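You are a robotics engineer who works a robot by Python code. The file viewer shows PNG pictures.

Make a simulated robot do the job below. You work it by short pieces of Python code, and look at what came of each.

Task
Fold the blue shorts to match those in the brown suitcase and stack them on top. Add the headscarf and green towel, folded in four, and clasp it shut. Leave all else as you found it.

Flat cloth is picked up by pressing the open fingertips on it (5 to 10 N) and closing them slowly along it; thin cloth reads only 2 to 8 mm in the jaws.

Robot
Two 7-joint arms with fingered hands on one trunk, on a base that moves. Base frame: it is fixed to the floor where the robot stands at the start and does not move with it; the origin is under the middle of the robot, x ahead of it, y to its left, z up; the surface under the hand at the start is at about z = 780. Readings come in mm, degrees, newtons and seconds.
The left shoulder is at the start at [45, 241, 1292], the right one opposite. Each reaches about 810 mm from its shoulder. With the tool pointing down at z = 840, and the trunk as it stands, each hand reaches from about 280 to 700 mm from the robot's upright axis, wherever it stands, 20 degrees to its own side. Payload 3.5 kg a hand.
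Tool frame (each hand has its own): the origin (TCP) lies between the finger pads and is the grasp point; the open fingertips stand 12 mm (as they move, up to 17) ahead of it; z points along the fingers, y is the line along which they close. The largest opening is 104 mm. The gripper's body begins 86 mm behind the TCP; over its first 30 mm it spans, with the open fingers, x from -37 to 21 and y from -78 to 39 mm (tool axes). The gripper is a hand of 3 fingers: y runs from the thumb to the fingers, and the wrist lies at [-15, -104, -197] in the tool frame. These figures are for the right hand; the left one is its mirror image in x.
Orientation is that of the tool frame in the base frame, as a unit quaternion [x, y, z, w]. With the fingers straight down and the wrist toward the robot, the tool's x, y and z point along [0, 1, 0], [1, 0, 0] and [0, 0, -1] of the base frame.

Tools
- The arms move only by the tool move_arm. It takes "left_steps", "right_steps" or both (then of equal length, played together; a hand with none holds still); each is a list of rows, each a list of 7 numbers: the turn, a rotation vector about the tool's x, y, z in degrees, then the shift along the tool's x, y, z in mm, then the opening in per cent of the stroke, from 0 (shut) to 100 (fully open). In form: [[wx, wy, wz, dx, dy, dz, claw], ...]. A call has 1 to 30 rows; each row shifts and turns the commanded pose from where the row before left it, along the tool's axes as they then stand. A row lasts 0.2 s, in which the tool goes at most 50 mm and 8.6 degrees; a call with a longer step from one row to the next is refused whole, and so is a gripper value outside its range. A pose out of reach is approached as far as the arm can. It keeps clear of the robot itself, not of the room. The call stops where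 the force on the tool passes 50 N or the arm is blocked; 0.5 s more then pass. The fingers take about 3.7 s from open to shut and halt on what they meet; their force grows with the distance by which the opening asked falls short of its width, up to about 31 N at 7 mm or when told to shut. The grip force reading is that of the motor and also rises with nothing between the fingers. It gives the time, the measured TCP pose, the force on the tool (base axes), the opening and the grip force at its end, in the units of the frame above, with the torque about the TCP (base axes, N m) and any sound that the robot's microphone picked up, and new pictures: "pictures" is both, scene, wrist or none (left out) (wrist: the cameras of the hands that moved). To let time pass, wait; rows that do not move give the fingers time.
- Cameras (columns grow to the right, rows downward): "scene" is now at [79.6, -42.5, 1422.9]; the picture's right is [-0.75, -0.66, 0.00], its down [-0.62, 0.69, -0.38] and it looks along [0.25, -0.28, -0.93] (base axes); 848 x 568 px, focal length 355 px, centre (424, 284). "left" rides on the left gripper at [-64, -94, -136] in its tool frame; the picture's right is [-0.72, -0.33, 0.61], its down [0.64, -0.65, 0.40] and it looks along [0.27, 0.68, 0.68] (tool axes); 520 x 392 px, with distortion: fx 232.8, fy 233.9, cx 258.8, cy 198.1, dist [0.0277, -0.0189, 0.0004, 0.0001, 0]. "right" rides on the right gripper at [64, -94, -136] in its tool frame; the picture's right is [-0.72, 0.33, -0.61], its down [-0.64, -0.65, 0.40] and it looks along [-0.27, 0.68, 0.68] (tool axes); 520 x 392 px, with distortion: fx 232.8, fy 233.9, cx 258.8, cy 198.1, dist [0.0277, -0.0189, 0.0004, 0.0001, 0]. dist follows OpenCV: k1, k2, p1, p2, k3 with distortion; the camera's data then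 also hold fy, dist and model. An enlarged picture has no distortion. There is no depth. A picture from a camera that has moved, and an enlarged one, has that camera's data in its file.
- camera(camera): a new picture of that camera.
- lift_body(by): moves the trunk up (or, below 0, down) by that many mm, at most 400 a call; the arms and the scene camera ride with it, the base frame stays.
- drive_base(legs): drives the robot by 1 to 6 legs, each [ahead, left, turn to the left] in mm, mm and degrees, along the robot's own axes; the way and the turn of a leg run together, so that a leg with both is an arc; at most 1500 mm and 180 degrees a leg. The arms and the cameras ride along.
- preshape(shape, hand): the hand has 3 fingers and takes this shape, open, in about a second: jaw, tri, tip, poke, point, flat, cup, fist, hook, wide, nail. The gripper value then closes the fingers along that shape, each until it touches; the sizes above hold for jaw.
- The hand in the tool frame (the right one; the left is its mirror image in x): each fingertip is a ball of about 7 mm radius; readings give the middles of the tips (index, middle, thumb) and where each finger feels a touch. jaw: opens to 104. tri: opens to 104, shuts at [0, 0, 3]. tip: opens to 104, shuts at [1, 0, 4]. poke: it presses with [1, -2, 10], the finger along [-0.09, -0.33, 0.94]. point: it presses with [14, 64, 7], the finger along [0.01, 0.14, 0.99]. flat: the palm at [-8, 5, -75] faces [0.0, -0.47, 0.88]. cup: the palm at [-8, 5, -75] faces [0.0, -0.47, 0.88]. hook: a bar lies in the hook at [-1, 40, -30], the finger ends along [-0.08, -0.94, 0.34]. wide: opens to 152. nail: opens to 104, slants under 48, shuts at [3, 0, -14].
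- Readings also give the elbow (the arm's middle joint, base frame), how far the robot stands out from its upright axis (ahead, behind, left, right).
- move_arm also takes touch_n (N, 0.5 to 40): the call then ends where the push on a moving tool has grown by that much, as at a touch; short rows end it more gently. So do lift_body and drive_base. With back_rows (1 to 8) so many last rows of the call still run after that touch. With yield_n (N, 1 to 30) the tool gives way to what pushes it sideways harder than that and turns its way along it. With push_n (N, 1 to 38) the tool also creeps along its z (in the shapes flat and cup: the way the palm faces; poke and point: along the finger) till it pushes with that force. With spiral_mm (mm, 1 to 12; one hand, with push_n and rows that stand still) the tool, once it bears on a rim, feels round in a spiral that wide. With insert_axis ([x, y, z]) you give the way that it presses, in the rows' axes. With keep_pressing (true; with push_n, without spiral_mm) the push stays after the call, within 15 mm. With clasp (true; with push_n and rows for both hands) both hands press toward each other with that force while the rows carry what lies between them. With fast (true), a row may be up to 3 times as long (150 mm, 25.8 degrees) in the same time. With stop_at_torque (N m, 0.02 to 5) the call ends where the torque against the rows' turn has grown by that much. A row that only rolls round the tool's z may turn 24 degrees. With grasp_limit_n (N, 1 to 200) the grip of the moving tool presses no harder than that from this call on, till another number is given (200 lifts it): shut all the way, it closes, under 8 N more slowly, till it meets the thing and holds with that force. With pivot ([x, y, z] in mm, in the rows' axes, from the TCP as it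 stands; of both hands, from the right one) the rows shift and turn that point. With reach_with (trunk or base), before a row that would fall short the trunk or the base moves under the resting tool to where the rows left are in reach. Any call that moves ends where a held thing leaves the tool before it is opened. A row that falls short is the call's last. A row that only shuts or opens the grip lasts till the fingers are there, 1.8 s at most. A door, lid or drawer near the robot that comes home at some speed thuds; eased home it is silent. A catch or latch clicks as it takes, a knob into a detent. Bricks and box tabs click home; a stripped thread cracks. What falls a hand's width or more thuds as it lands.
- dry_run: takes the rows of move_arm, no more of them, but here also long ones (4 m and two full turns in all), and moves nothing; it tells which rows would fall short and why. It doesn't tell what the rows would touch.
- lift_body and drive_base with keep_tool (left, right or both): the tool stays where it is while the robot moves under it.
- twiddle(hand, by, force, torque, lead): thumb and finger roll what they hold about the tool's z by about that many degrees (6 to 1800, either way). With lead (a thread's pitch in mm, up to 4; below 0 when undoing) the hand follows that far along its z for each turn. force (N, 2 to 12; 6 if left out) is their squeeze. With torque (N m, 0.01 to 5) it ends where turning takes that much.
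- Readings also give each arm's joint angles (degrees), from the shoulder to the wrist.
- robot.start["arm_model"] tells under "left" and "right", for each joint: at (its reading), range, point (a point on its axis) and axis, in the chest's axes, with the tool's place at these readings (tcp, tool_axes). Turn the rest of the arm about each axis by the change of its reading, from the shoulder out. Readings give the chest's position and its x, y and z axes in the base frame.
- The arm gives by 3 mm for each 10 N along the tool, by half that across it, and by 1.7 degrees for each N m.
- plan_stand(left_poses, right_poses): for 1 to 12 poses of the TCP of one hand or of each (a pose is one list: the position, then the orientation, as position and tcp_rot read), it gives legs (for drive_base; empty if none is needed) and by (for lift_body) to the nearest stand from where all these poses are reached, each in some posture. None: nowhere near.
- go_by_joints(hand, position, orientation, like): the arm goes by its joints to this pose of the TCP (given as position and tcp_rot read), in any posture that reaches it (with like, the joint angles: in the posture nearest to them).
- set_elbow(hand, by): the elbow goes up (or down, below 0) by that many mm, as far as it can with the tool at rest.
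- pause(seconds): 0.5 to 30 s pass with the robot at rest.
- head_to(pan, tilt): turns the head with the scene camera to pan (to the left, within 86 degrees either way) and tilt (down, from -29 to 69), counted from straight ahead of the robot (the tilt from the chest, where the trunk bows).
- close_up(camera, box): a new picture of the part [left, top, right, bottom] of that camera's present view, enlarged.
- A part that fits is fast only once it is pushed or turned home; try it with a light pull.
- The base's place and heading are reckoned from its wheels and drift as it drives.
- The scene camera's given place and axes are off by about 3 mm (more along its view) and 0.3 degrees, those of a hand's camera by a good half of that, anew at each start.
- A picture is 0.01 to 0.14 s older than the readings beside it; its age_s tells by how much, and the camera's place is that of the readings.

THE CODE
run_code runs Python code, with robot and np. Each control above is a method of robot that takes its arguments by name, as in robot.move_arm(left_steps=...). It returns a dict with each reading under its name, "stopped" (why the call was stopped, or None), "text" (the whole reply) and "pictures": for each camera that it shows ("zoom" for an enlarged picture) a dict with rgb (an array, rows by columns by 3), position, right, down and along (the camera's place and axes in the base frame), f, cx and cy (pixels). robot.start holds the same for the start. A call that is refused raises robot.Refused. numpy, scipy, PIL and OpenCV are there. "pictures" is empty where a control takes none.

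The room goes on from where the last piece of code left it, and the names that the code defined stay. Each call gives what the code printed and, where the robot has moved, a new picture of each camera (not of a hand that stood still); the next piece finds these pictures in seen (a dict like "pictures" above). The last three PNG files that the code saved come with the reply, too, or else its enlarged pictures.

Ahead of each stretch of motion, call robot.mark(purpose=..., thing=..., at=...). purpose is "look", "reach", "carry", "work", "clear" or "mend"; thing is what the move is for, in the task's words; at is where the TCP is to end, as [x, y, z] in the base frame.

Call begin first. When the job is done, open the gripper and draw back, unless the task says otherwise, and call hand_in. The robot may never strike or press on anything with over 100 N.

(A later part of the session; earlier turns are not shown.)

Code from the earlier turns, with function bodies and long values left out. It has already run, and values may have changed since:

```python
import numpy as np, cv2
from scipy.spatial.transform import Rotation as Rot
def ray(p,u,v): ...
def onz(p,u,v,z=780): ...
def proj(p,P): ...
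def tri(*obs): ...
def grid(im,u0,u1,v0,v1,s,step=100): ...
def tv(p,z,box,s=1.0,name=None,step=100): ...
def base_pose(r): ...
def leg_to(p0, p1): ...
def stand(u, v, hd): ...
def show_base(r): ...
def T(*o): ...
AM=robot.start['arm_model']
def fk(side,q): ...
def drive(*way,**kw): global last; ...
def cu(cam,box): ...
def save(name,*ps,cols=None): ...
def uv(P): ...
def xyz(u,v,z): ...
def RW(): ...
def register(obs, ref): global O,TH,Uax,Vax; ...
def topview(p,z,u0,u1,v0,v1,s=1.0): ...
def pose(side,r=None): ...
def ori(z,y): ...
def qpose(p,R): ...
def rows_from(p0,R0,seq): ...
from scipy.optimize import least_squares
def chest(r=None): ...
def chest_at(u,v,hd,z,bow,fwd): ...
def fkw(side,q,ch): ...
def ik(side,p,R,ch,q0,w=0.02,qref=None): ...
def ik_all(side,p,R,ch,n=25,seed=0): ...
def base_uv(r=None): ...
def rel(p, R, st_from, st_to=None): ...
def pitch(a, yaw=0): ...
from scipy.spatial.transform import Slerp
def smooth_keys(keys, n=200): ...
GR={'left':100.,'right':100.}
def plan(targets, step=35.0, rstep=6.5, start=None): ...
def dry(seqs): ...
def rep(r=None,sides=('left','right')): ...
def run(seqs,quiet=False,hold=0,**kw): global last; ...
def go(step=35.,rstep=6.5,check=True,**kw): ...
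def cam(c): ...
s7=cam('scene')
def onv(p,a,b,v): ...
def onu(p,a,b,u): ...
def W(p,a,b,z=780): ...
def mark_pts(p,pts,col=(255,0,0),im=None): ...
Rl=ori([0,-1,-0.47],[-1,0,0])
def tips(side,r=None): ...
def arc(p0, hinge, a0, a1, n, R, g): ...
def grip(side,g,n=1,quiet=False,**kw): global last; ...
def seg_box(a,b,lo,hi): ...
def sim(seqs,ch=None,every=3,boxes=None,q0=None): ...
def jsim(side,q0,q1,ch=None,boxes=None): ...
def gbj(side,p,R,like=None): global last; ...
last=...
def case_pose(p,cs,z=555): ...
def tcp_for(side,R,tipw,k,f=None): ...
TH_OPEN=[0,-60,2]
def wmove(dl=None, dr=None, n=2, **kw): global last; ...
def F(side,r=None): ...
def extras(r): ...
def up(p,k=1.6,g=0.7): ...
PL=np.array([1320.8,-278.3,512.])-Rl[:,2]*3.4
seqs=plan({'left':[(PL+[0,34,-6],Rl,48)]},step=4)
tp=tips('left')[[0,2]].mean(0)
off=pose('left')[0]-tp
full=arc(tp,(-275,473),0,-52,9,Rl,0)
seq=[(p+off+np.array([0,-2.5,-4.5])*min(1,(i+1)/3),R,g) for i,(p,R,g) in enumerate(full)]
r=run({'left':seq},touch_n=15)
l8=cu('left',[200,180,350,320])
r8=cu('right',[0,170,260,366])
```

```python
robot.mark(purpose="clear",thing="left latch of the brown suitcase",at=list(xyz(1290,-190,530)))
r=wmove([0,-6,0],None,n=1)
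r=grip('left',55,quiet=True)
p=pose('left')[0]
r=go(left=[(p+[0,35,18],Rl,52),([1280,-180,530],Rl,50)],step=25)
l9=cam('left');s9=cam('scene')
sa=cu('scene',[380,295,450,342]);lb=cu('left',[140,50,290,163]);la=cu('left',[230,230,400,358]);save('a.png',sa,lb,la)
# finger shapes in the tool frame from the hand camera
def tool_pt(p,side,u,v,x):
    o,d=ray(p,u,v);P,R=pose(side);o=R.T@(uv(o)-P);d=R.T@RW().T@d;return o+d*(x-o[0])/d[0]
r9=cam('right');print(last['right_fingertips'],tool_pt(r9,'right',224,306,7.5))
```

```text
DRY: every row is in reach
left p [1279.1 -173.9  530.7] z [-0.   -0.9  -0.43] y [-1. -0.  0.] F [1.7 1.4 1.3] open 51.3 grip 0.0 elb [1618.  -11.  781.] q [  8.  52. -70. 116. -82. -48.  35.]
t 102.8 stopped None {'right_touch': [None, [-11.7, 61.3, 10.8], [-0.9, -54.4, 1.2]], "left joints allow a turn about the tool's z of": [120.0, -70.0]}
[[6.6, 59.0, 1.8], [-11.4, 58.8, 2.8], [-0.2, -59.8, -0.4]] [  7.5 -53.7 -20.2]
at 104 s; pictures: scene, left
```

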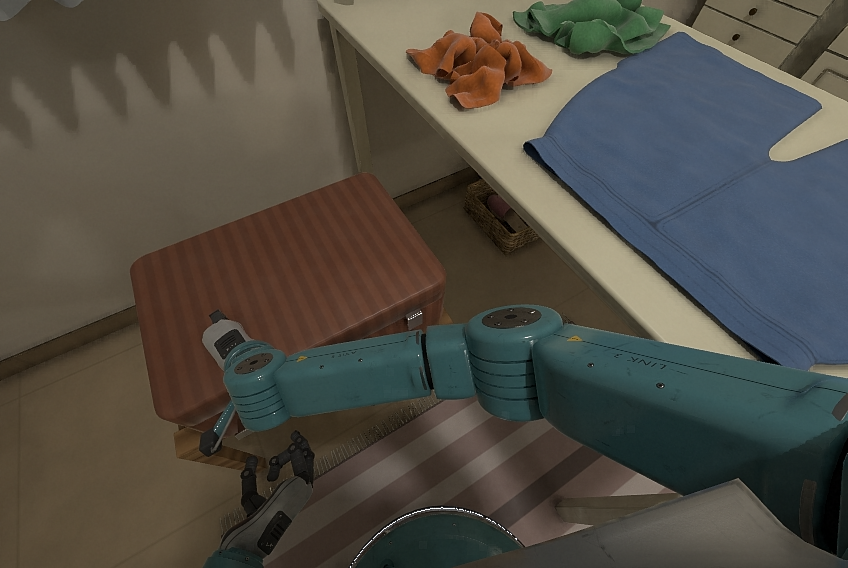

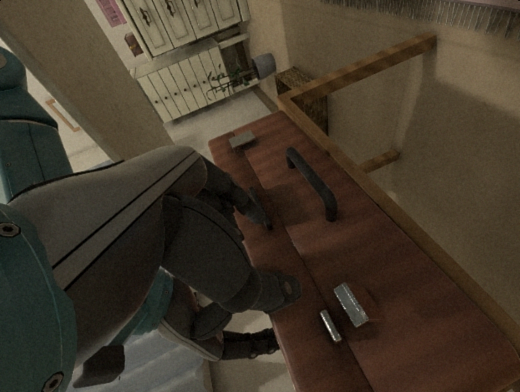

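```python
_n=[0]
_save=save
def save(name,*ps,cols=None):
    _n[0]+=1;_save(f"v{_n[0]:03d}_{name}",*ps,cols=cols)
lb=cu('left',[200,105,287,170]);save('a.png',sa,up(lb,1.0))
Rs2=pitch(74,-76)
for U_ in (1060,1100):
    ps=tcp_for('right',Rs2,[U_,-262,538],2,TH_OPEN);pr_=pose('right')[0]
    seqs=plan({'right':[(pr_+[0,15,20],Rs2,100),(ps+[0,0,20],Rs2,100),(ps,Rs2,100)]})
    sim(seqs,every=0)
seqs=plan({'left':[([1050,-190,530],Rl,50),([978,-235,525],Rl,50),([978,-272,513],Rl,50)]});sim(seqs,every=0);dry(seqs)
```

```text
right min clear 0 max err 0.0 min margin 12 q end [ 67.  21. -88.  95.  -2. -50.  69.] elbow [796. -19. 784.]
right min clear 0 max err 0.0 min margin 12 q end [ 66.  15. -89.  92.  -3. -53.  70.] elbow [827. -31. 776.]
left min clear 206 max err 0.0 min margin 22 q end [ 35.  -1. -68.  72. -60. -40.  11.] elbow [1344.  -52.  697.]
DRY: every row is in reach
at 108 s; pictures: scene, v001_a.png
```

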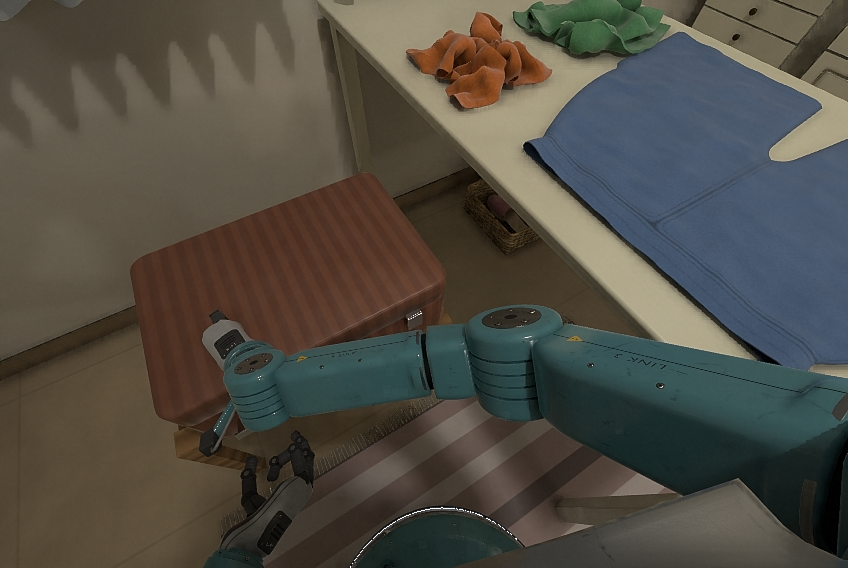

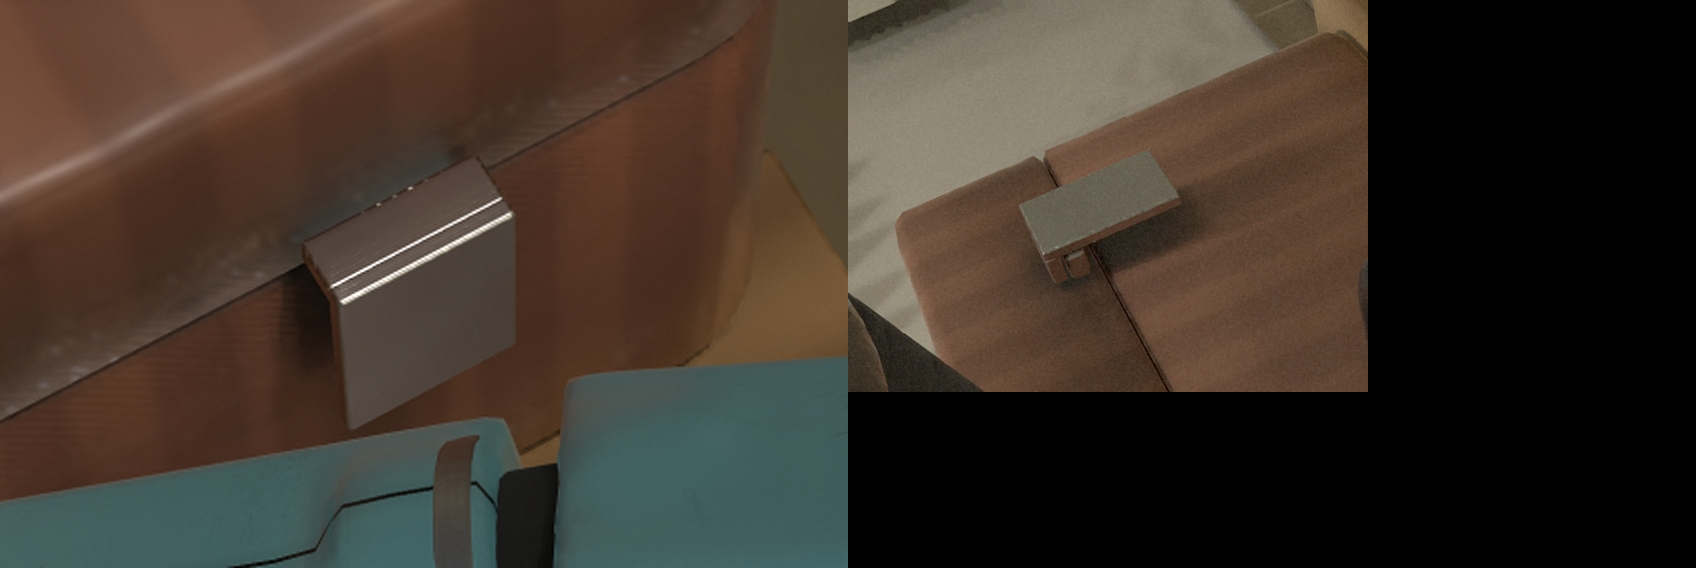

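```python
Rtl=T((sa,342,305),(lb,1043-848,253));Rtr=T((sa,514,213),(lb,1020-848,206));Rbl=T((sa,351,429),(lb,1180-848,196));Rbr=T((sa,515,343),(lb,1148-848,150))
print(Rtl,Rtr,Rbl,Rbr,sep='\n')
def swivel(side,dz,q=None,ch=None):
    ch=ch or chest();q=np.array(last[side+'_joint angles'] if q is None else q,float);p,R,pts=fkw(side,q,ch);z0=pts[3][2]
    rg=np.array(AM[side]['range'])
    for zt in np.linspace(z0,z0+dz,8)[1:]:
        qq=q.copy()
        def f(x):
            t,Rt,P=fkw(side,x,ch)
            return np.concatenate([t-p,Rot.from_matrix(R.T@Rt).as_rotvec(degrees=True)*4,[0.2*(P[3][2]-zt)],0.01*(x-qq)])
        q=least_squares(f,np.clip(q,rg[:,0]+1.1,rg[:,1]-1.1),bounds=(rg[:,0]+1,rg[:,1]-1)).x
    return q
for dz in(90,120):
    q=swivel('right',dz);print(q.round(0))
    for U_ in (1075,1105):
        ps=tcp_for('right',Rs2,[U_,-262,538],2,TH_OPEN);pr_=pose('right')[0]
        seqs=plan({'right':[(pr_+[0,15,20],Rs2,100),(ps+[0,0,20],Rs2,100),(ps,Rs2,100)]})
        sim(seqs,every=0,q0={'right':q})
```

```text
(array([ 996.7, -269.2,  516.4]), [0.3, 0.3])
(array([ 965.3, -269.5,  516.3]), [0.4, 0.4])
(array([ 997. , -269.5,  469.6]), [0.4, 0.4])
(array([ 965.7, -268.9,  470.2]), [0.4, 0.4])
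[  88.  -22. -125.   64.   14.  -53.  105.]
right min clear 81 max err 0.0 min margin 4 q end [  97.    9. -129.   94.   -0.  -52.  113.] elbow [ 831. -112.  898.]
right min clear 94 max err 0.0 min margin 4 q end [  96.    4. -128.   92.    3.  -54.  112.] elbow [ 855. -119.  893.]
[  89.  -22. -126.   65.   15.  -53.  107.]
right min clear 84 max err 0.0 min margin 3 q end [  98.    8. -130.   94.    0.  -52.  115.] elbow [ 834. -114.  901.]
right min clear 98 max err 0.0 min margin 3 q end [  97.    3. -129.   92.    3.  -54.  114.] elbow [ 858. -121.  896.]
at 108 s; pictures: none, as the robot has not moved
```

```python
print('table edge',W(s9,485,180),W(s9,640,322))
robot.mark(purpose="reach",thing="right latch of the brown suitcase",at=list(xyz(981,-270,513)))
r=robot.set_elbow(hand='right',by=105);last=r;rep(r,('right',))
ps=tcp_for('right',Rs2,[1105,-268,538],2,TH_OPEN);pr_=pose('right')[0]
PR=np.array([981.3,-273.3,511.5])-Rl[:,2]*3.4
seqs=plan({'right':[(pr_+[0,12,20],Rs2,100),(ps+[0,0,20],Rs2,100),(ps,Rs2,100)],
           'left':[([1250,-174,528],Rl,50),([1030,-190,528],Rl,50),(PR-Rl[:,2]*45,Rl,48)]},step=30)
sim(seqs,every=0)
if uv(r['right_elbow'])[2]>855 and dry(seqs):
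    r=run(seqs);print(tips('right'))
    l8=cu('left',[200,180,350,320]);r8=cu('right',[130,200,390,392]);save('a.png',l8,r8)
```

```text
table edge [ 852.5 -285.6  780. ] [839.  -22.3 780. ]
right p [1273.2 -333.4  554.6] z [ 0.07 -0.27 -0.96] y [ 0.23 -0.93  0.28] F [-1.   7.   1.4] open 91.9 grip 0.1 elb [ 999. -116.  870.] q [  89.  -23. -127.   64.   15.  -53.  108.]
t 109.1 stopped None {'right_touch': [None, [-11.5, 62.0, 12.5], [-2.5, -55.2, 2.2]]}
right min clear 101 max err 0.0 min margin 1 q end [  98.    3. -130.   91.    3.  -53.  115.] elbow [ 861. -123.  899.]
left min clear 210 max err 0.0 min margin 24 q end [ 30.   1. -70.  81. -60. -46.   5.] elbow [1358.  -29.  689.]
DRY: every row is in reach
right p [1117.3 -326.6  556.8] z [ 0.06 -0.26 -0.96] y [ 0.23 -0.93  0.27] F [-0.4 -0.2 -0.3] open 101.2 grip 0.0 elb [834. -90. 845.] q [  85.   10. -112.   90.    1.  -53.   94.]
left p [ 981.2 -229.7  531.1] z [-0.   -0.9  -0.43] y [-1. -0.  0.] F [1.8 1.7 1.6] open 50.5 grip 0.0 elb [1358.  -27.  689.] q [ 30.   0. -69.  81. -60. -45.   5.]
t 112.4 stopped None {"left joints allow a turn about the tool's z of": [80.0, -40.0], "right joints allow a turn about the tool's z of": [110.0, -130.0]}
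[[1137.5 -380.6  570.9]
 [1120.8 -385.4  568.8]
 [1103.4 -270.1  539. ]]
at 112 s; pictures: scene, right, left, v002_a.png
```

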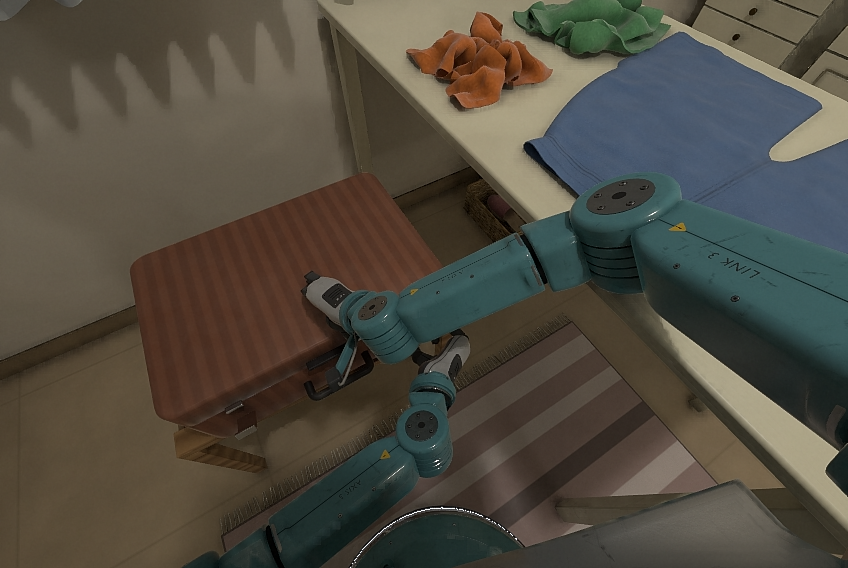

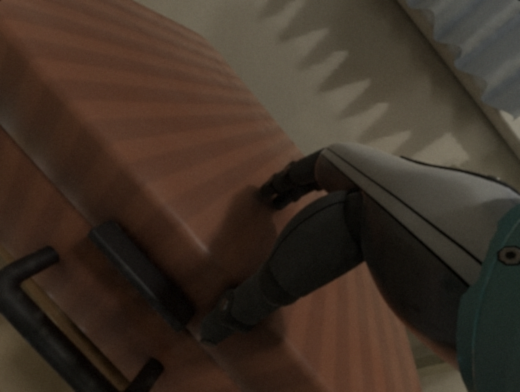

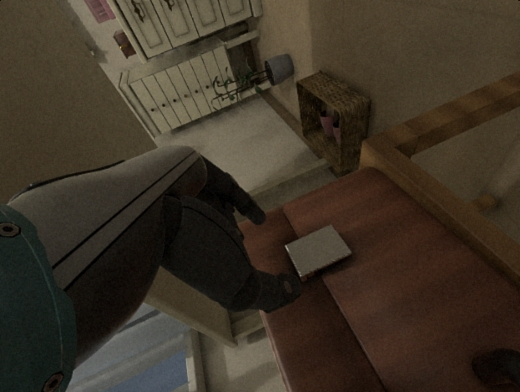

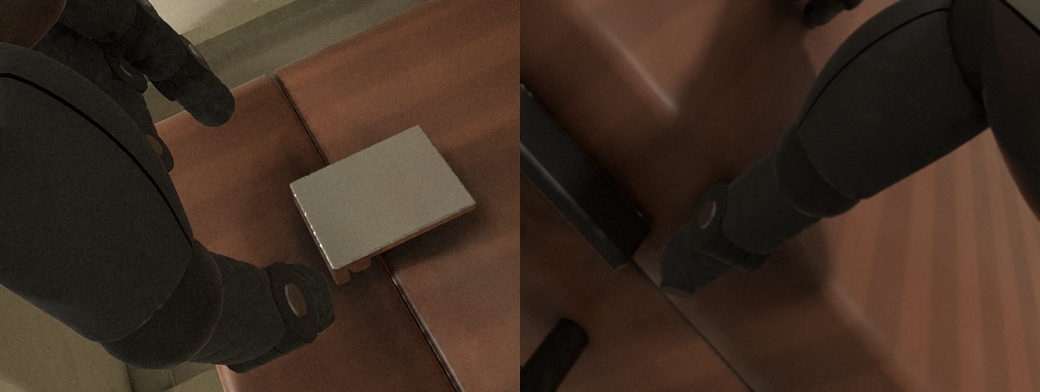

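```python
print(T((l8,331,269),(sa,342,305)),T((l8,290,184),(sa,514,213)),T((l8,477,202),(sa,351,429)))
r=robot.set_elbow(hand='right',by=55);last=r;rep(r,('right',))
pr_=pose('right')[0]
seqs=plan({'left':[(PR+[0,0.5,0],Rl,48)],'right':[(pr_+[0,-6,-2],Rs2,100)]},step=7)
r=run(seqs,touch_n=6);print(tips('left'),tips('right'))
if np.linalg.norm(pose('left')[0]-PR)<3:
    r=grip('left',0,n=2,grasp_limit_n=25);print(tips('left'))
l8=cu('left',[200,180,350,320]);save('a.png',l8)
```

```text
(array([ 996.7, -268.6,  517. ]), [0.0, 0.0]) (array([ 965.3, -269.2,  516.3]), [0.2, 0.2]) (array([ 996.8, -269.2,  469.5]), [0.0, 0.0])
right p [1116.8 -326.8  556.6] z [ 0.06 -0.26 -0.96] y [ 0.23 -0.93  0.27] F [-0.4 -0.8 -0.6] open 101.2 grip 0.1 elb [ 863. -124.  901.] q [  98.    2. -130.   90.    4.  -52.  114.]
t 113.6 stopped None {}
left p [ 981.5 -267.6  514.1] z [ 0.   -0.9  -0.43] y [-1. -0. -0.] F [1.6 1.7 1.3] open 50.2 grip 0.0 elb [1349.  -50.  695.] q [ 34.   0. -68.  73. -60. -41.  10.]
right p [1117.  -330.7  555.2] z [ 0.06 -0.27 -0.96] y [ 0.23 -0.93  0.28] F [-0.   2.8 -0.7] open 95.1 grip 0.0 elb [ 841. -103.  864.] q [  90.    8. -119.   89.    2.  -52.  101.]
t 116.1 stopped stopped in row 7 (right hand): the force on the tool changed by as much as was asked; the commanded pose now lies on the row's line, as far along as the tool got {'right_touch': [None, [-9.5, 58.6, 11.0], [-0.5, -53.2, 2.2]], "left joints allow a turn about the tool's z of": [40.0, -40.0], "right joints allow a turn about the tool's z of": [110.0, -130.0], 'stopped in row 7 (right hand)': "the force on the tool changed by as much as was asked; the commanded pose now lies on the row's line, as far along as the tool got"}
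[[ 949.6 -271.3  512.6]
 [ 985.1 -228.5  541.9]
 [1014.2 -269.9  512.4]] [[1137.2 -384.7  569.7]
 [1120.4 -389.5  567.5]
 [1103.2 -274.2  538.1]]
left p [ 980.9 -267.5  514.1] z [ 0.   -0.9  -0.43] y [-1.    0.   -0.01] F [-0.5  1.2  1.1] open 23.8 grip 24.6 elb [1349.  -49.  695.] q [ 34.   0. -68.  73. -60. -41.  10.]
t 118.3 stopped None {'left_mean force': [1.17, 0.97, 1.2], 'left_touch': [[0.3, 15.6, 3.3], None, [0.0, -17.1, 2.2]], 'right_mean force': [1.54, 3.34, -1.2], 'right_touch': [None, [-9.3, 61.2, 10.5], [-1.1, -53.2, 3.3]], "left joints allow a turn about the tool's z of": [40.0, -40.0]}
[[ 961.3 -271.4  512.3]
 [ 984.4 -222.   546. ]
 [1002.3 -270.9  513.4]]
at 119 s; pictures: scene, right, left, v003_a.png
```

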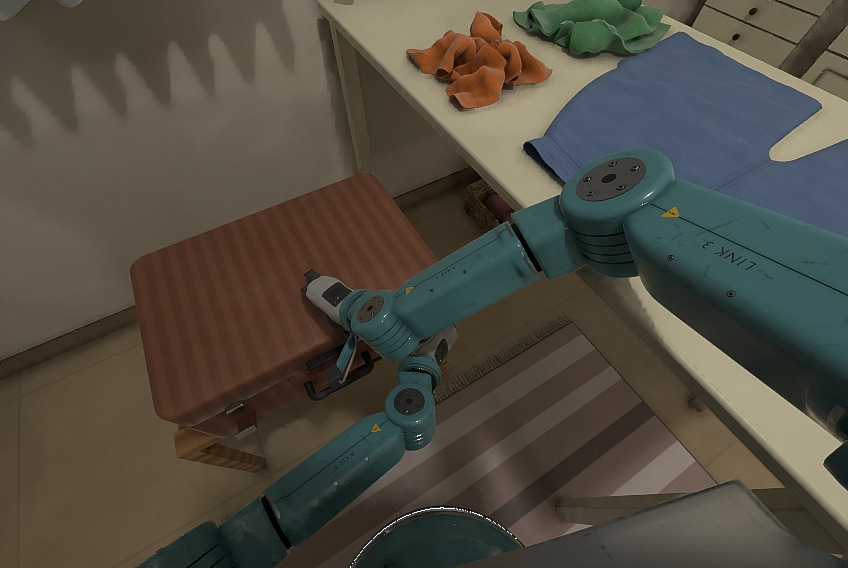

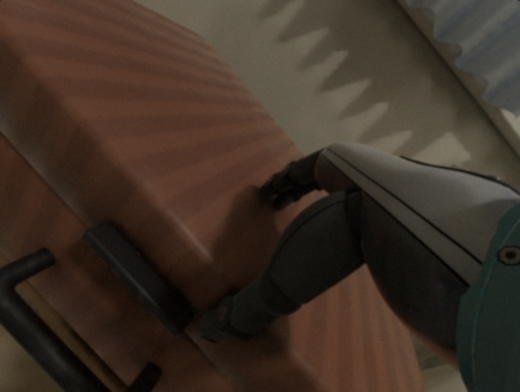

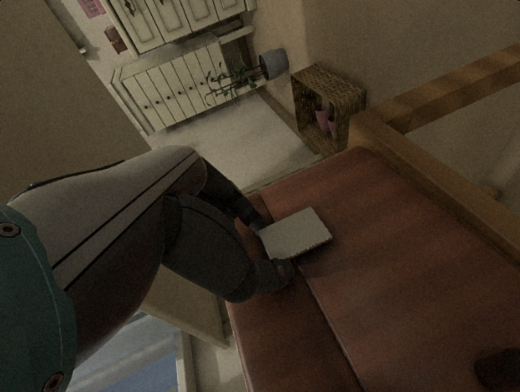

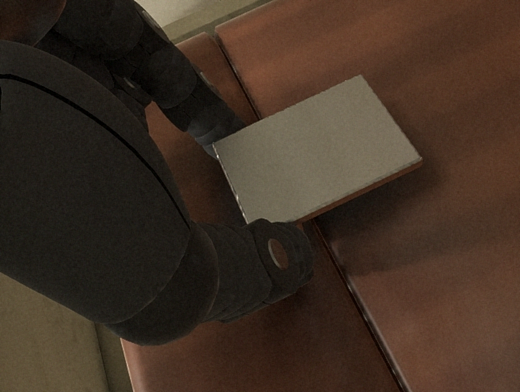

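```python
robot.mark(purpose="work",thing="right latch of the brown suitcase",at=list(xyz(981,-236,490)))
tp=tips('left')[[0,2]].mean(0);off=pose('left')[0]-tp
h=np.array([tp[0],-271,472.])
full=arc(tp,(-271,472),0,-68,12,Rl,0)
seq=[(h+(p-h)*(1-0.13*min(1,(i+1)/6))+off,R,g) for i,(p,R,g) in enumerate(full)]
r=run({'left':seq},touch_n=22);print(tips('left'),F('right'))
l8=cu('left',[200,180,350,320]);save('a.png',l8)
```

```text
left p [ 985.8 -243.1  484.7] z [ 0.01 -0.91 -0.42] y [-1.   -0.01 -0.  ] F [  4.9 -11.4   1.6] open 20.6 grip 25.7 elb [1343.  -44.  695.] q [ 34.  -1. -74.  67. -67. -44.  22.]
t 121.8 stopped None {'left_touch': [[-5.4, 15.0, -8.2], None, [-1.8, -16.2, -9.2]], 'right_touch': [None, [-12.0, 62.7, 10.4], [0.0, -55.1, 2.2]], "left joints allow a turn about the tool's z of": [90.0, -30.0]}
[[ 977.2 -243.4  483. ]
 [ 987.1 -193.2  517.8]
 [1002.3 -243.4  483.8]] [1.  7.4 1.2]
at 122 s; pictures: scene, left, v004_a.png
```

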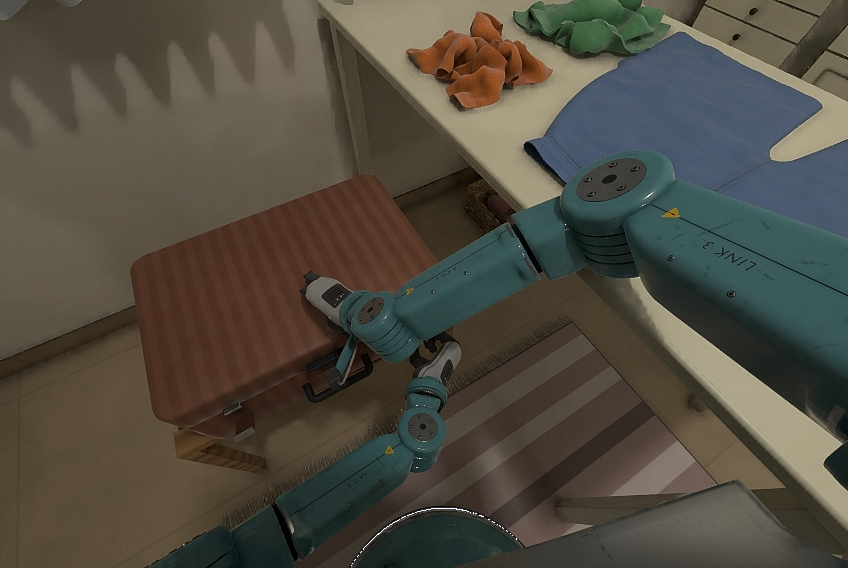

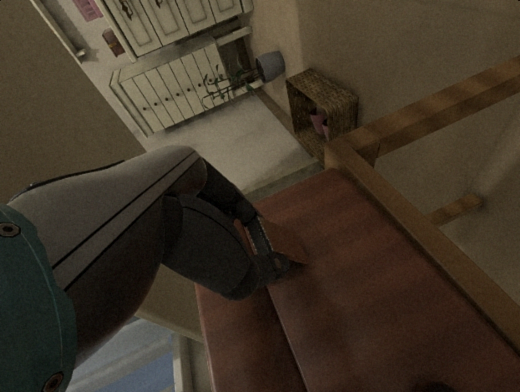

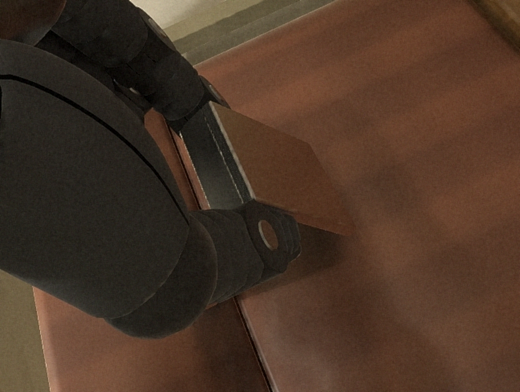

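```python
robot.mark(purpose="clear",thing="right latch of the brown suitcase",at=list(xyz(1010,-190,530)))
r=wmove([0,-5,0],None,n=1)
r=grip('left',55,quiet=True)
p=pose('left')[0];pr_=pose('right')[0]
Rt=pitch(17,-115)
pre=tcp_for('left',Rt,[1165,-235,503],2,TH_OPEN)
seqs=plan({'left':[(p+[0,30,22],Rl,55),([1060,-185,545],Rl,70),([1140,-190,560],Slerp([0,1],Rot.from_matrix([Rl,Rt]))(0.5).as_matrix(),100),(pre,Rt,100)],
  'right':[(pr_+[0,10,50],Rs2,100),([1080,-350,780],pitch(74,-76),100),([960,-330,900],pitch(66,-84),100),([800,-280,950],pitch(60,-90),100)]},step=40,rstep=7.5)
print(len(seqs['left']));res=sim(seqs,every=3);dry(seqs)
HINGE=np.array([-620,498.])
def lid_pose(ang,hp,yaw=-105,u=1160,dz=-32,yc=-12):
    a=np.radians(ang);C=np.array([u,HINGE[0]+339*np.cos(a)-31*np.sin(a),HINGE[1]+339*np.sin(a)+31*np.cos(a)])
    R=pitch(hp,yaw);return C-R@np.array([0,yc,dz]),R
lp=[(tcp_for('left',Rt,[1155,-274,503],2,TH_OPEN),Rt,100),(tcp_for('left',Rt,[1155,-276,535],2,TH_OPEN),Rt,100)]+[(*lid_pose(a,hp),100) for a,hp in[(12,24),(25,32),(40,42),(55,50),(70,58)]]
s2_=plan({'left':lp},start={'left':(pre,Rt)});sim(s2_,every=3,q0=res)
for z_ in(200,300,450,600): print(W(seen['scene'],445,507,z_))
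```

```text
18
left 0 q [ 32.   0. -74.  73. -65. -46.  16.] err 0.0 elbow [1353.  -35.  691.] clear 214
left 3 q [ 27.   9. -75.  90. -62. -51.   8.] err 0.0 elbow [1404.  -24.  686.] clear 255
left 6 q [ 23.  18. -75. 102. -66. -51.  15.] err 0.0 elbow [1457.  -17.  691.] clear 305
left 9 q [ 22.  27. -77. 102. -87. -52.  53.] err 0.0 elbow [1503.  -24.  705.] clear 361
left 12 q [  23.   31.  -80.   96. -102.  -63.   87.] err 0.0 elbow [1518.  -35.  713.] clear 398
left 15 q [  26.   28.  -80.   85. -108.  -74.  115.] err 0.0 elbow [1497.  -44.  707.] clear 402
left 17 q [  28.   24.  -79.   76. -108.  -82.  132.] err 0.0 elbow [1477.  -46.  701.] clear 400
left min clear 214 max err 0.0 min margin 23 q end [  28.   24.  -79.   76. -108.  -82.  132.] elbow [1477.  -46.  701.]
right 0 q [  94.   10. -117.   97.    6.  -56.  100.] err 0.0 elbow [ 829. -108.  886.] clear 86
right 3 q [ 109.   16. -113.  109.   22.  -58.   93.] err 0.0 elbow [ 798. -111.  967.] clear 154
right 6 q [ 122.   23. -108.  114.   36.  -56.   87.] err 0.0 elbow [ 767.  -89. 1033.] clear 218
right 9 q [ 129.   35. -107.  122.   40.  -57.   85.] err 0.0 elbow [ 721.  -42. 1061.] clear 225
right 12 q [ 136.   48. -106.  127.   44.  -55.   79.] err 0.0 elbow [ 681.   19. 1072.] clear 225
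right 15 q [ 140.   64. -108.  130.   48.  -50.   68.] err 0.0 elbow [ 647.   97. 1056.] clear 222
right 17 q [ 143.   74. -108.  129.   54.  -46.   58.] err 0.0 elbow [ 638.  145. 1038.] clear 219
right min clear 86 max err 0.0 min margin 14 q end [ 143.   74. -108.  129.   54.  -46.   58.] elbow [ 638.  145. 1038.]
DRY: every row is in reach
left 0 q [  31.   22.  -78.   73. -106.  -79.  134.] err 0.0 elbow [1466.  -60.  702.] clear 392
left 3 q [ 31.  24. -71.  87. -94. -73. 118.] err 0.0 elbow [1471.  -67.  705.] clear 369
left 6 q [ 37.  30. -63. 111. -64. -66.  90.] err 0.0 elbow [1496. -102.  727.] clear 366
left 9 q [ 52.  32. -55. 116. -29. -68.  70.] err 0.0 elbow [1487. -168.  766.] clear 366
left 12 q [ 69.  30. -50. 102.  -2. -65.  58.] err 0.0 elbow [1461. -224.  818.] clear 376
left 13 q [ 75.  28. -49.  93.   5. -63.  53.] err 0.0 elbow [1448. -240.  838.] clear 380
left min clear 365 max err 0.0 min margin 27 q end [ 75.  28. -49.  93.   5. -63.  53.] elbow [1448. -240.  838.]
[1085.    28.5  200. ]
[1089.1   25.7  300. ]
[1095.3   21.4  450. ]
[1101.6   17.1  600. ]
at 126 s; pictures: scene, left
```

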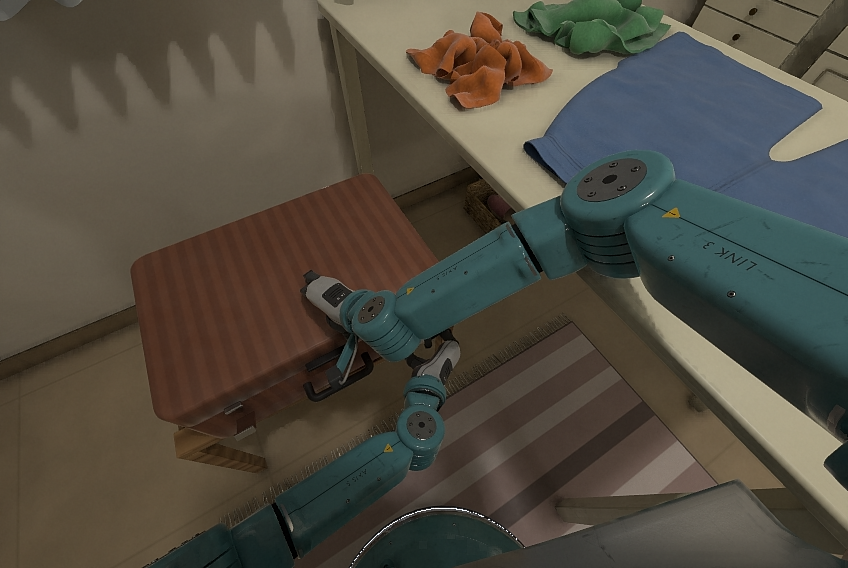

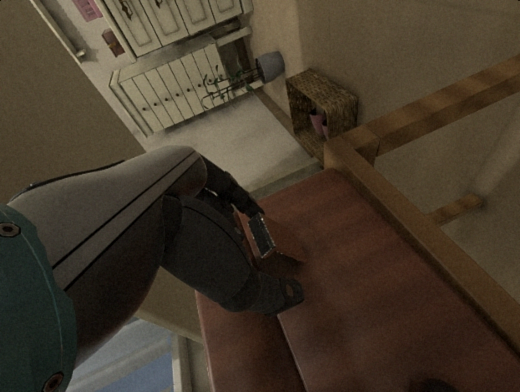

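```python
robot.mark(purpose="reach",thing="lid of the brown suitcase",at=list(xyz(*pre)))
r=run(seqs)
r=robot.preshape(shape='jaw',hand='left');last=r;print(r['left_fingertips'],tips('left'))
sa=cu('scene',[280,310,400,390]);la=cu('left',[200,200,456,392]);save('a.png',sa,la)
```

```text
left p [1154.2 -245.3  562.6] z [-0.41 -0.86 -0.29] y [-0.12 -0.27  0.96] F [2.4 2.2 0.8] open 94.5 grip 0.0 elb [1474.  -36.  699.] q [  25.   23.  -76.   76. -111.  -80.  133.]
right p [ 800.3 -284.9  951.9] z [-0.   -0.49 -0.87] y [ 0.01 -0.87  0.49] F [-0.5 -1.2 -0.1] open 96.0 grip 0.0 elb [ 637.  137. 1031.] q [ 136.   73. -100.  128.   55.  -48.   55.]
t 130.6 stopped None {"left joints allow a turn about the tool's z of": [80.0, -70.0], "right joints allow a turn about the tool's z of": [120.0, -210.0]}
[[-6.2, 59.1, 2.7], [11.0, 51.5, 3.7], [0.0, -59.0, 1.2]] [[1140.4 -260.2  618.1]
 [1156.4 -266.4  610.4]
 [1160.7 -230.3  505.5]]
at 132 s; pictures: scene, right, left, v005_a.png
```

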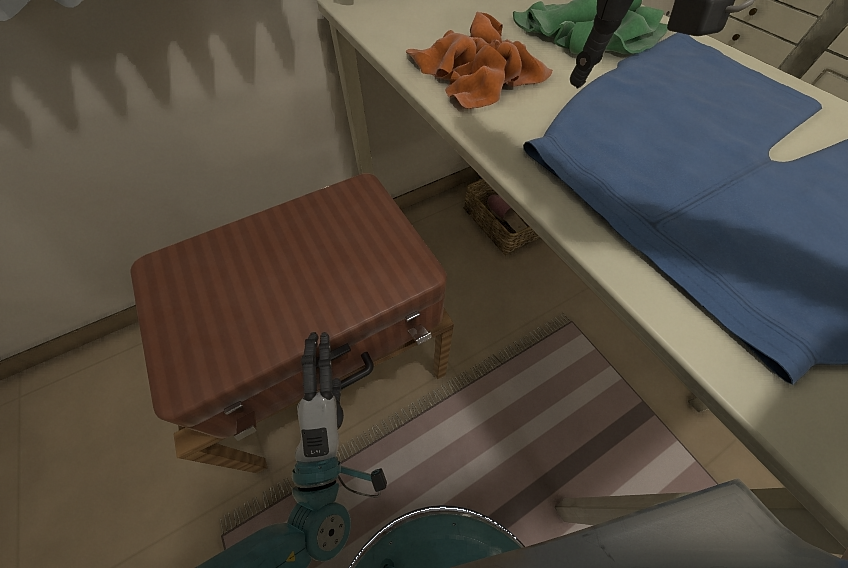

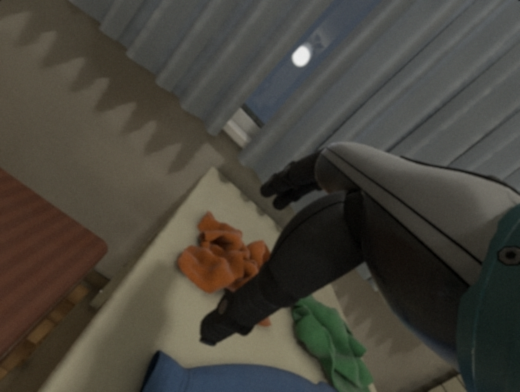

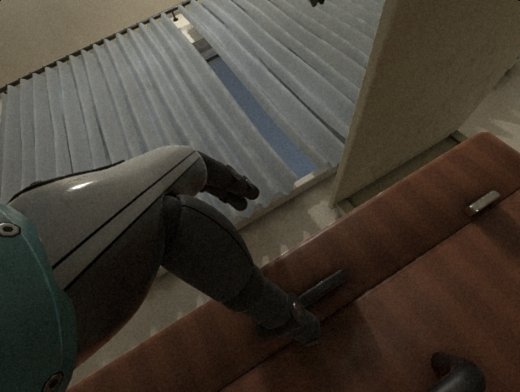

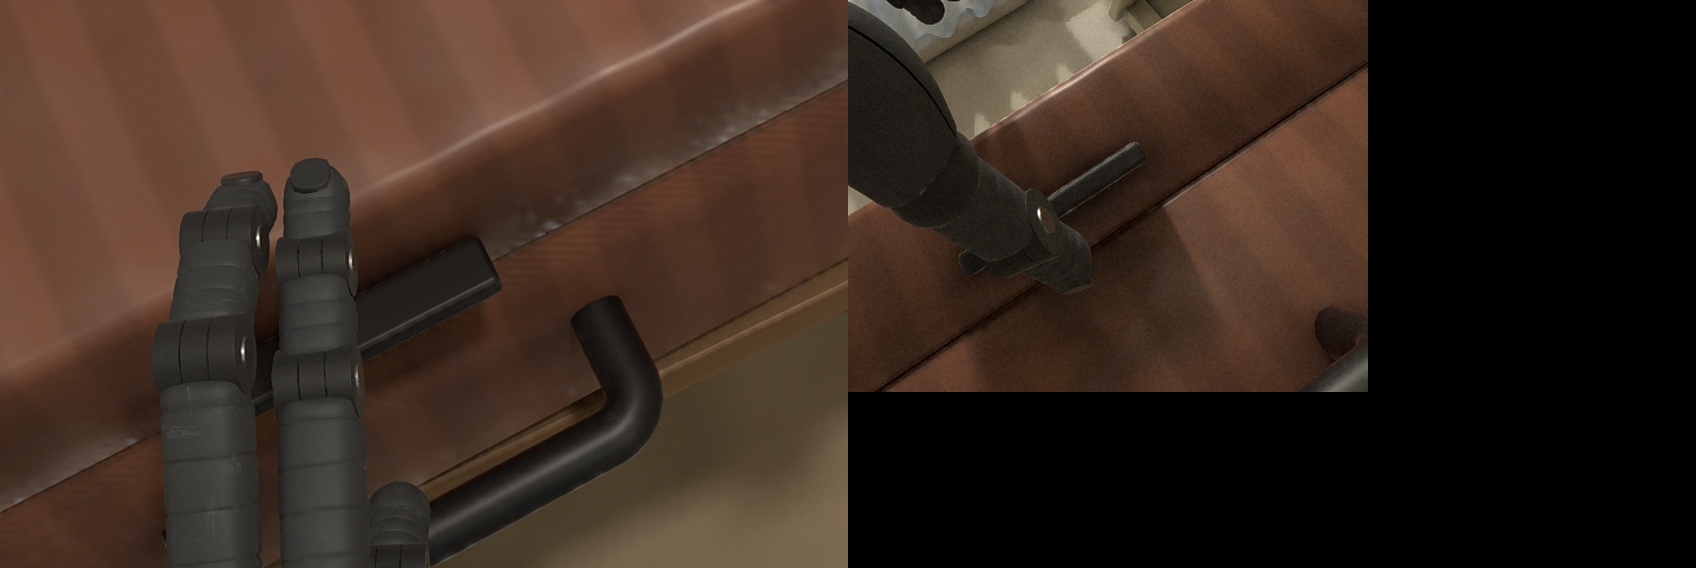

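```python
tt=T((sa,497,276),(la,1135-848,143));print(tt,T((sa,502,289),(la,1143-848,155)))
vt=tt[0][1]
p1=tcp_for('left',Rt,[1156,vt-12+8.5,500],2,TH_OPEN)
r=go(left=[(p1+[3,12,0],Rt,100),(p1,Rt,100)],step=8,touch_n=4);print(tips('left'))
robot.mark(purpose="work",thing="lid of the brown suitcase",at=list(xyz(*lid_pose(100,75)[0])))
p=pose('left')[0]
r=go(left=[(p+[0,-1,15],Rt,100),(p+[0,-4,40],Rt,100)],step=7,touch_n=15);print(tips('left'))
```

```text
(array([1114.5, -269.8,  521.9]), [0.6, 0.6]) (array([1115. , -268.2,  516.9]), [0.4, 0.4])
DRY: every row is in reach
left p [1149.3 -287.2  558.3] z [-0.41 -0.87 -0.29] y [-0.12 -0.27  0.96] F [2.4 2.4 1. ] open 96.0 grip 0.0 elb [1463.  -55.  700.] q [  30.   21.  -74.   71. -109.  -77.  136.]
t 136.5 stopped None {"left joints allow a turn about the tool's z of": [90.0, -70.0]}
[[1135.6 -302.5  614.1]
 [1150.5 -310.3  613.9]
 [1155.8 -272.5  501.5]]
DRY: every row is in reach
left p [1149.3 -289.7  597.1] z [-0.41 -0.86 -0.3 ] y [-0.13 -0.27  0.95] F [ 3.2  6.2 -3.8] open 100.3 grip 0.0 elb [1489.  -58.  708.] q [  29.   27.  -73.   85. -106.  -72.  128.]
t 138.7 stopped None {'left_touch': [None, None, [-0.2, -51.3, -8.2]], "left joints allow a turn about the tool's z of": [80.0, -100.0]}
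[[1134.9 -305.5  652.6]
 [1149.8 -313.3  652.5]
 [1156.1 -275.2  539.2]]
at 139 s; pictures: scene, left
```

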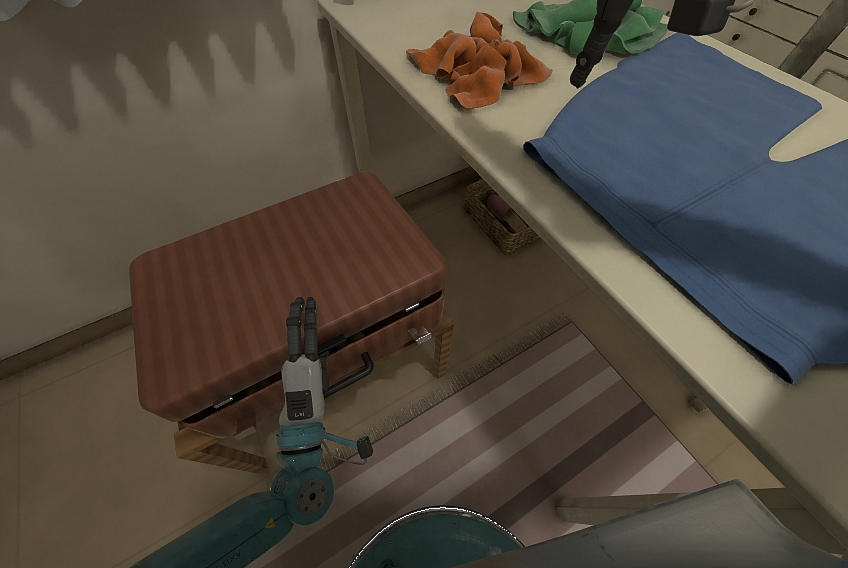

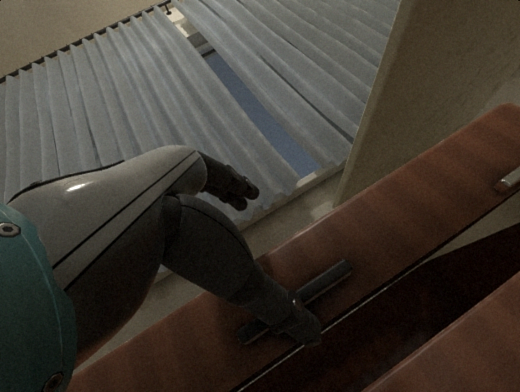

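```python
sh=cu('scene',[290,165,390,232]);save('a.png',sh,tv(s7,560,(880,1440,-680,-240),1.0,step=20))
def swing(p0,R0,a,hinge=None):
    hinge=HINGE if hinge is None else hinge
    M=Rot.from_euler('x',a,degrees=True).as_matrix();h=np.array([p0[0],hinge[0],hinge[1]])
    return h+M@(p0-h),M@R0
p0,R0=pose('left')
HINGE=np.array([-632,499.])
s2_=plan({'left':[(*swing(p0,R0,a),100) for a in range(5,76,5)]});sim(s2_,every=3)
print(swing(p0,R0,70)[0])
```

```text
left 0 q [ 29.  31. -70.  98. -97. -66. 120.] err 0.0 elbow [1510.  -64.  718.] clear 391
left 3 q [ 37.  38. -62. 123. -55. -60.  93.] err 0.0 elbow [1533. -110.  749.] clear 391
left 6 q [ 58.  41. -54. 125.  -8. -66.  78.] err 0.0 elbow [1522. -186.  803.] clear 399
left 9 q [ 77.  36. -48. 103.  28. -66.  64.] err 0.0 elbow [1488. -241.  862.] clear 421
left 12 q [ 96.  21. -45.  56.  50. -65.  38.] err 0.0 elbow [1402. -278.  932.] clear 441
left 13 q [111.   7. -43.  12.  58. -58.  16.] err 4.0 elbow [1325. -274. 1008.] clear 444
left min clear 391 max err 4.0 min margin 10 q end [111.   7. -43.  12.  58. -58.  16.] elbow [1325. -274. 1008.]
[1149.3 -607.1  854.2]
at 141 s; pictures: v006_a.png
```

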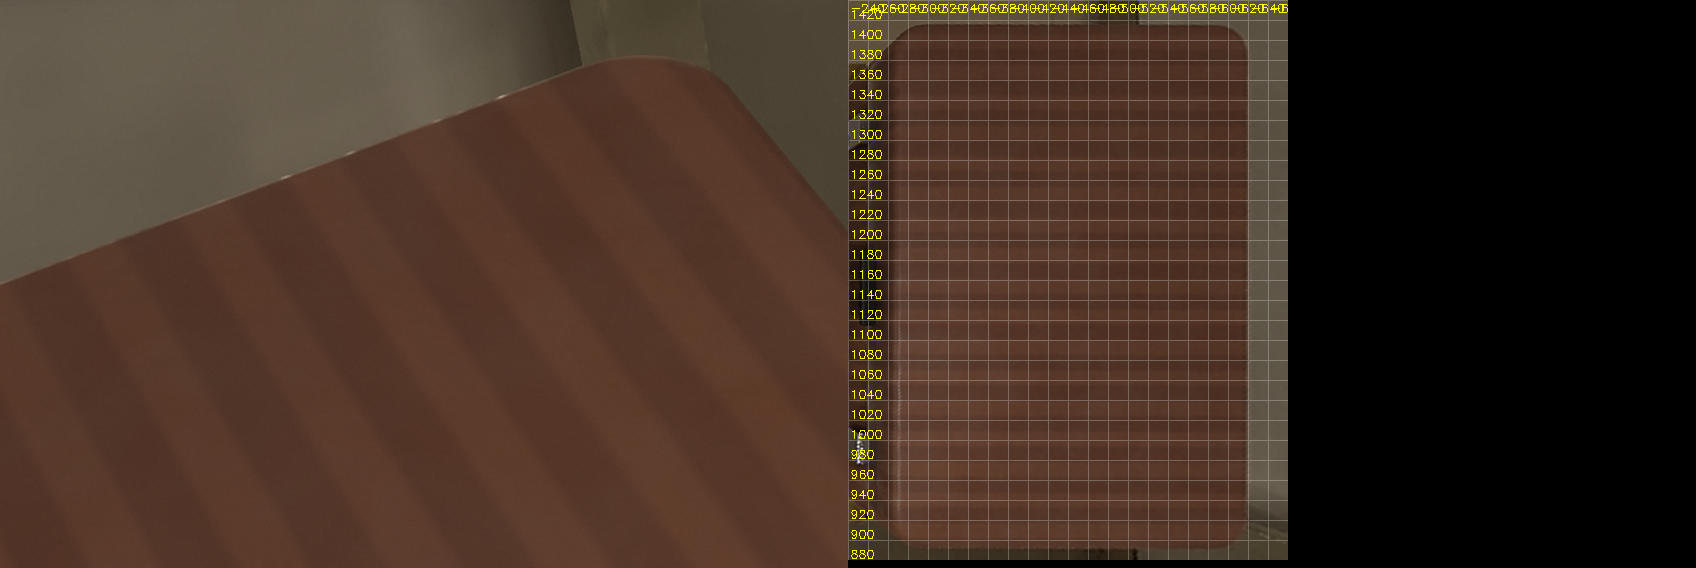

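```python
HINGE=np.array([-644,499.]);LA=4.7
def lid_step(da,n=None,side='left',**kw):
    global LA
    p0,R0=pose(side);n=n or max(1,int(abs(da)/3.5))
    seq=[(*swing(p0,R0,da*(i+1)/n),GR[side]) for i in range(n)]
    r=run({side:seq},quiet=True,**kw);LA+=da
    print('lid',round(LA),'p',pose(side)[0],'F',F(side),'touch',r.get(side+'_touch'),r['stopped'],extras(r))
    return r
for da in(10,15,20):
    r=lid_step(da)
    t=r.get('left_touch')
    if not t or t[2] is None or t[2][2]>-3 or np.linalg.norm(F('left'))>14: break
```

```text
lid 15 p [1148.6 -313.3  657.1] F [ 2.3  3.8 -3.7] touch [None, None, [0.8, -52.2, -6.6]] None {}
lid 30 p [1149.1 -366.1  738. ] F [ 0.2  3.7 -2.7] touch [None, None, [0.0, -51.1, -8.0]] None {}
lid 50 p [1149.  -464.4  819.8] F [ 0.9  3.  -3.2] touch [None, None, [0.6, -50.2, -4.7]] None {}
at 147 s; pictures: scene, left
```

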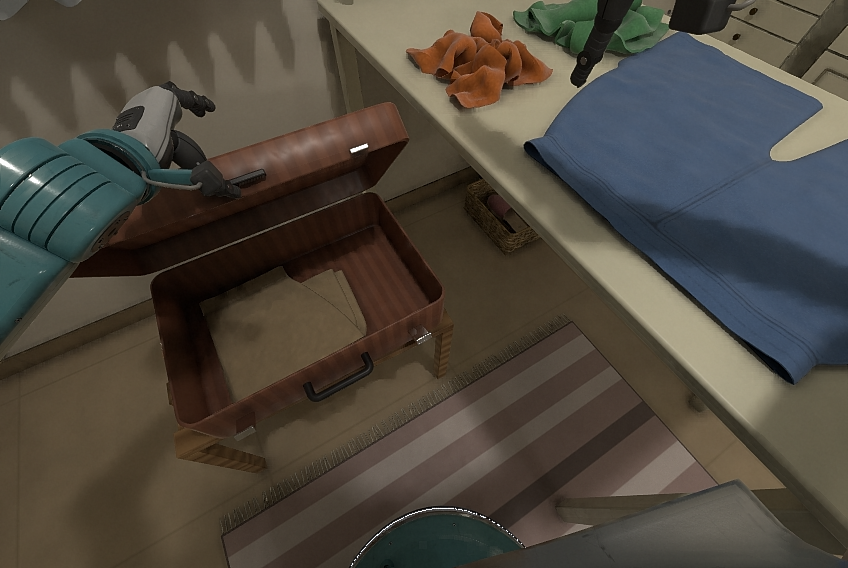

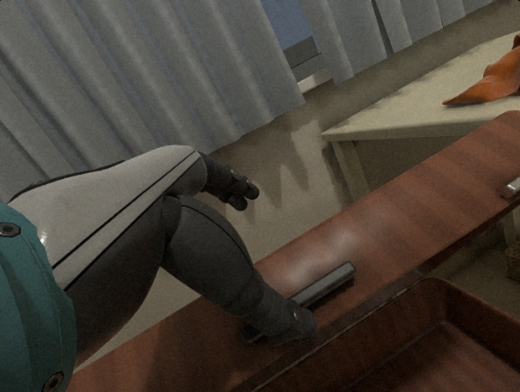

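```python
def radial(a): a=np.radians(a);return np.array([0,np.cos(a),np.sin(a)])
p0,R0=pose('left')
seq=[]
for i in range(6):
    p,R=swing(p0,R0,18*(i+1)/6);seq.append((p-radial(LA+18*(i+1)/6)*3.5*min(1,(i+1)/3),R,100))
if dry({'left':seq}):
    r=run({'left':seq},hold=3);LA+=18
    la=cu('left',[220,220,420,370]);save('a.png',la)
```

```text
DRY: every row is in reach
left p [1149.2 -572.9  856.1] z [-0.4  -0.13 -0.91] y [-0.12 -0.97  0.2 ] F [0.5 2.7 0. ] open 91.6 grip 0.1 elb [1436. -267.  896.] q [ 88.  27. -44.  77.  41. -67.  48.]
t 151.0 stopped None {'left_mean force': [1.4, 2.26, -0.55], 'left_touch': [None, None, [0.3, -50.0, -6.0]], 'right_mean force': [-0.56, -1.02, -0.03], "left joints allow a turn about the tool's z of": [70.0, -80.0]}
at 151 s; pictures: scene, left, v007_a.png
```

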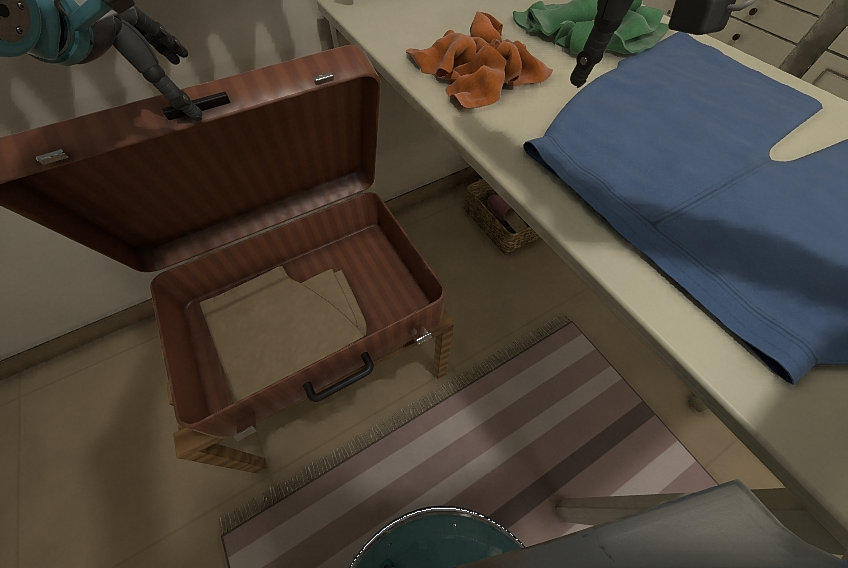

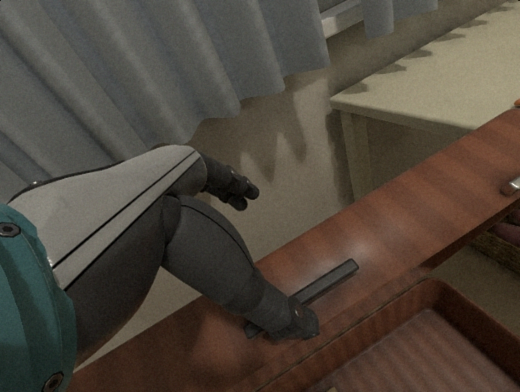

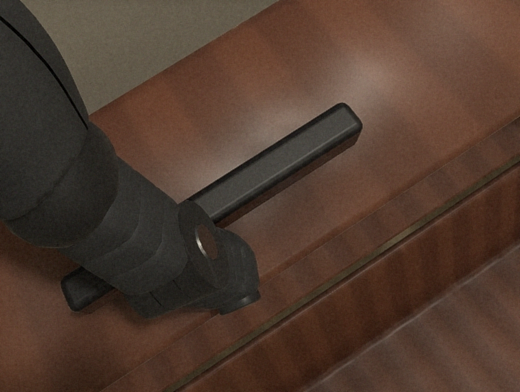

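```python
r=drive((1215,90,-107),keep_tool='left');rep(r)
la=cu('left',[220,220,420,370]);save('a.png',la)
```

```text
base uv [1212.3   89.9] hd -107.3 stopped None
left p [1150.8 -576.4  856.3] z [-0.4  -0.14 -0.91] y [-0.12 -0.97  0.2 ] F [ 1.2  1.2 -0.1] open 90.5 grip 0.1 elb [1487. -388.  864.] q [ 78.  36. -43. 116.  35. -85.  69.]
right p [ 801.3 -424.8  952.1] z [-0.01 -0.49 -0.87] y [ 0.   -0.87  0.49] F [ 0.   0.1 -0.2] open 96.0 grip 0.0 elb [ 641.   -1. 1034.] q [ 139.   73. -103.  128.   55.  -47.   56.]
t 156.8 stopped None {'left_touch': [None, None, [0.0, -48.8, -4.9]]}
at 157 s; pictures: scene, right, left, v008_a.png
```

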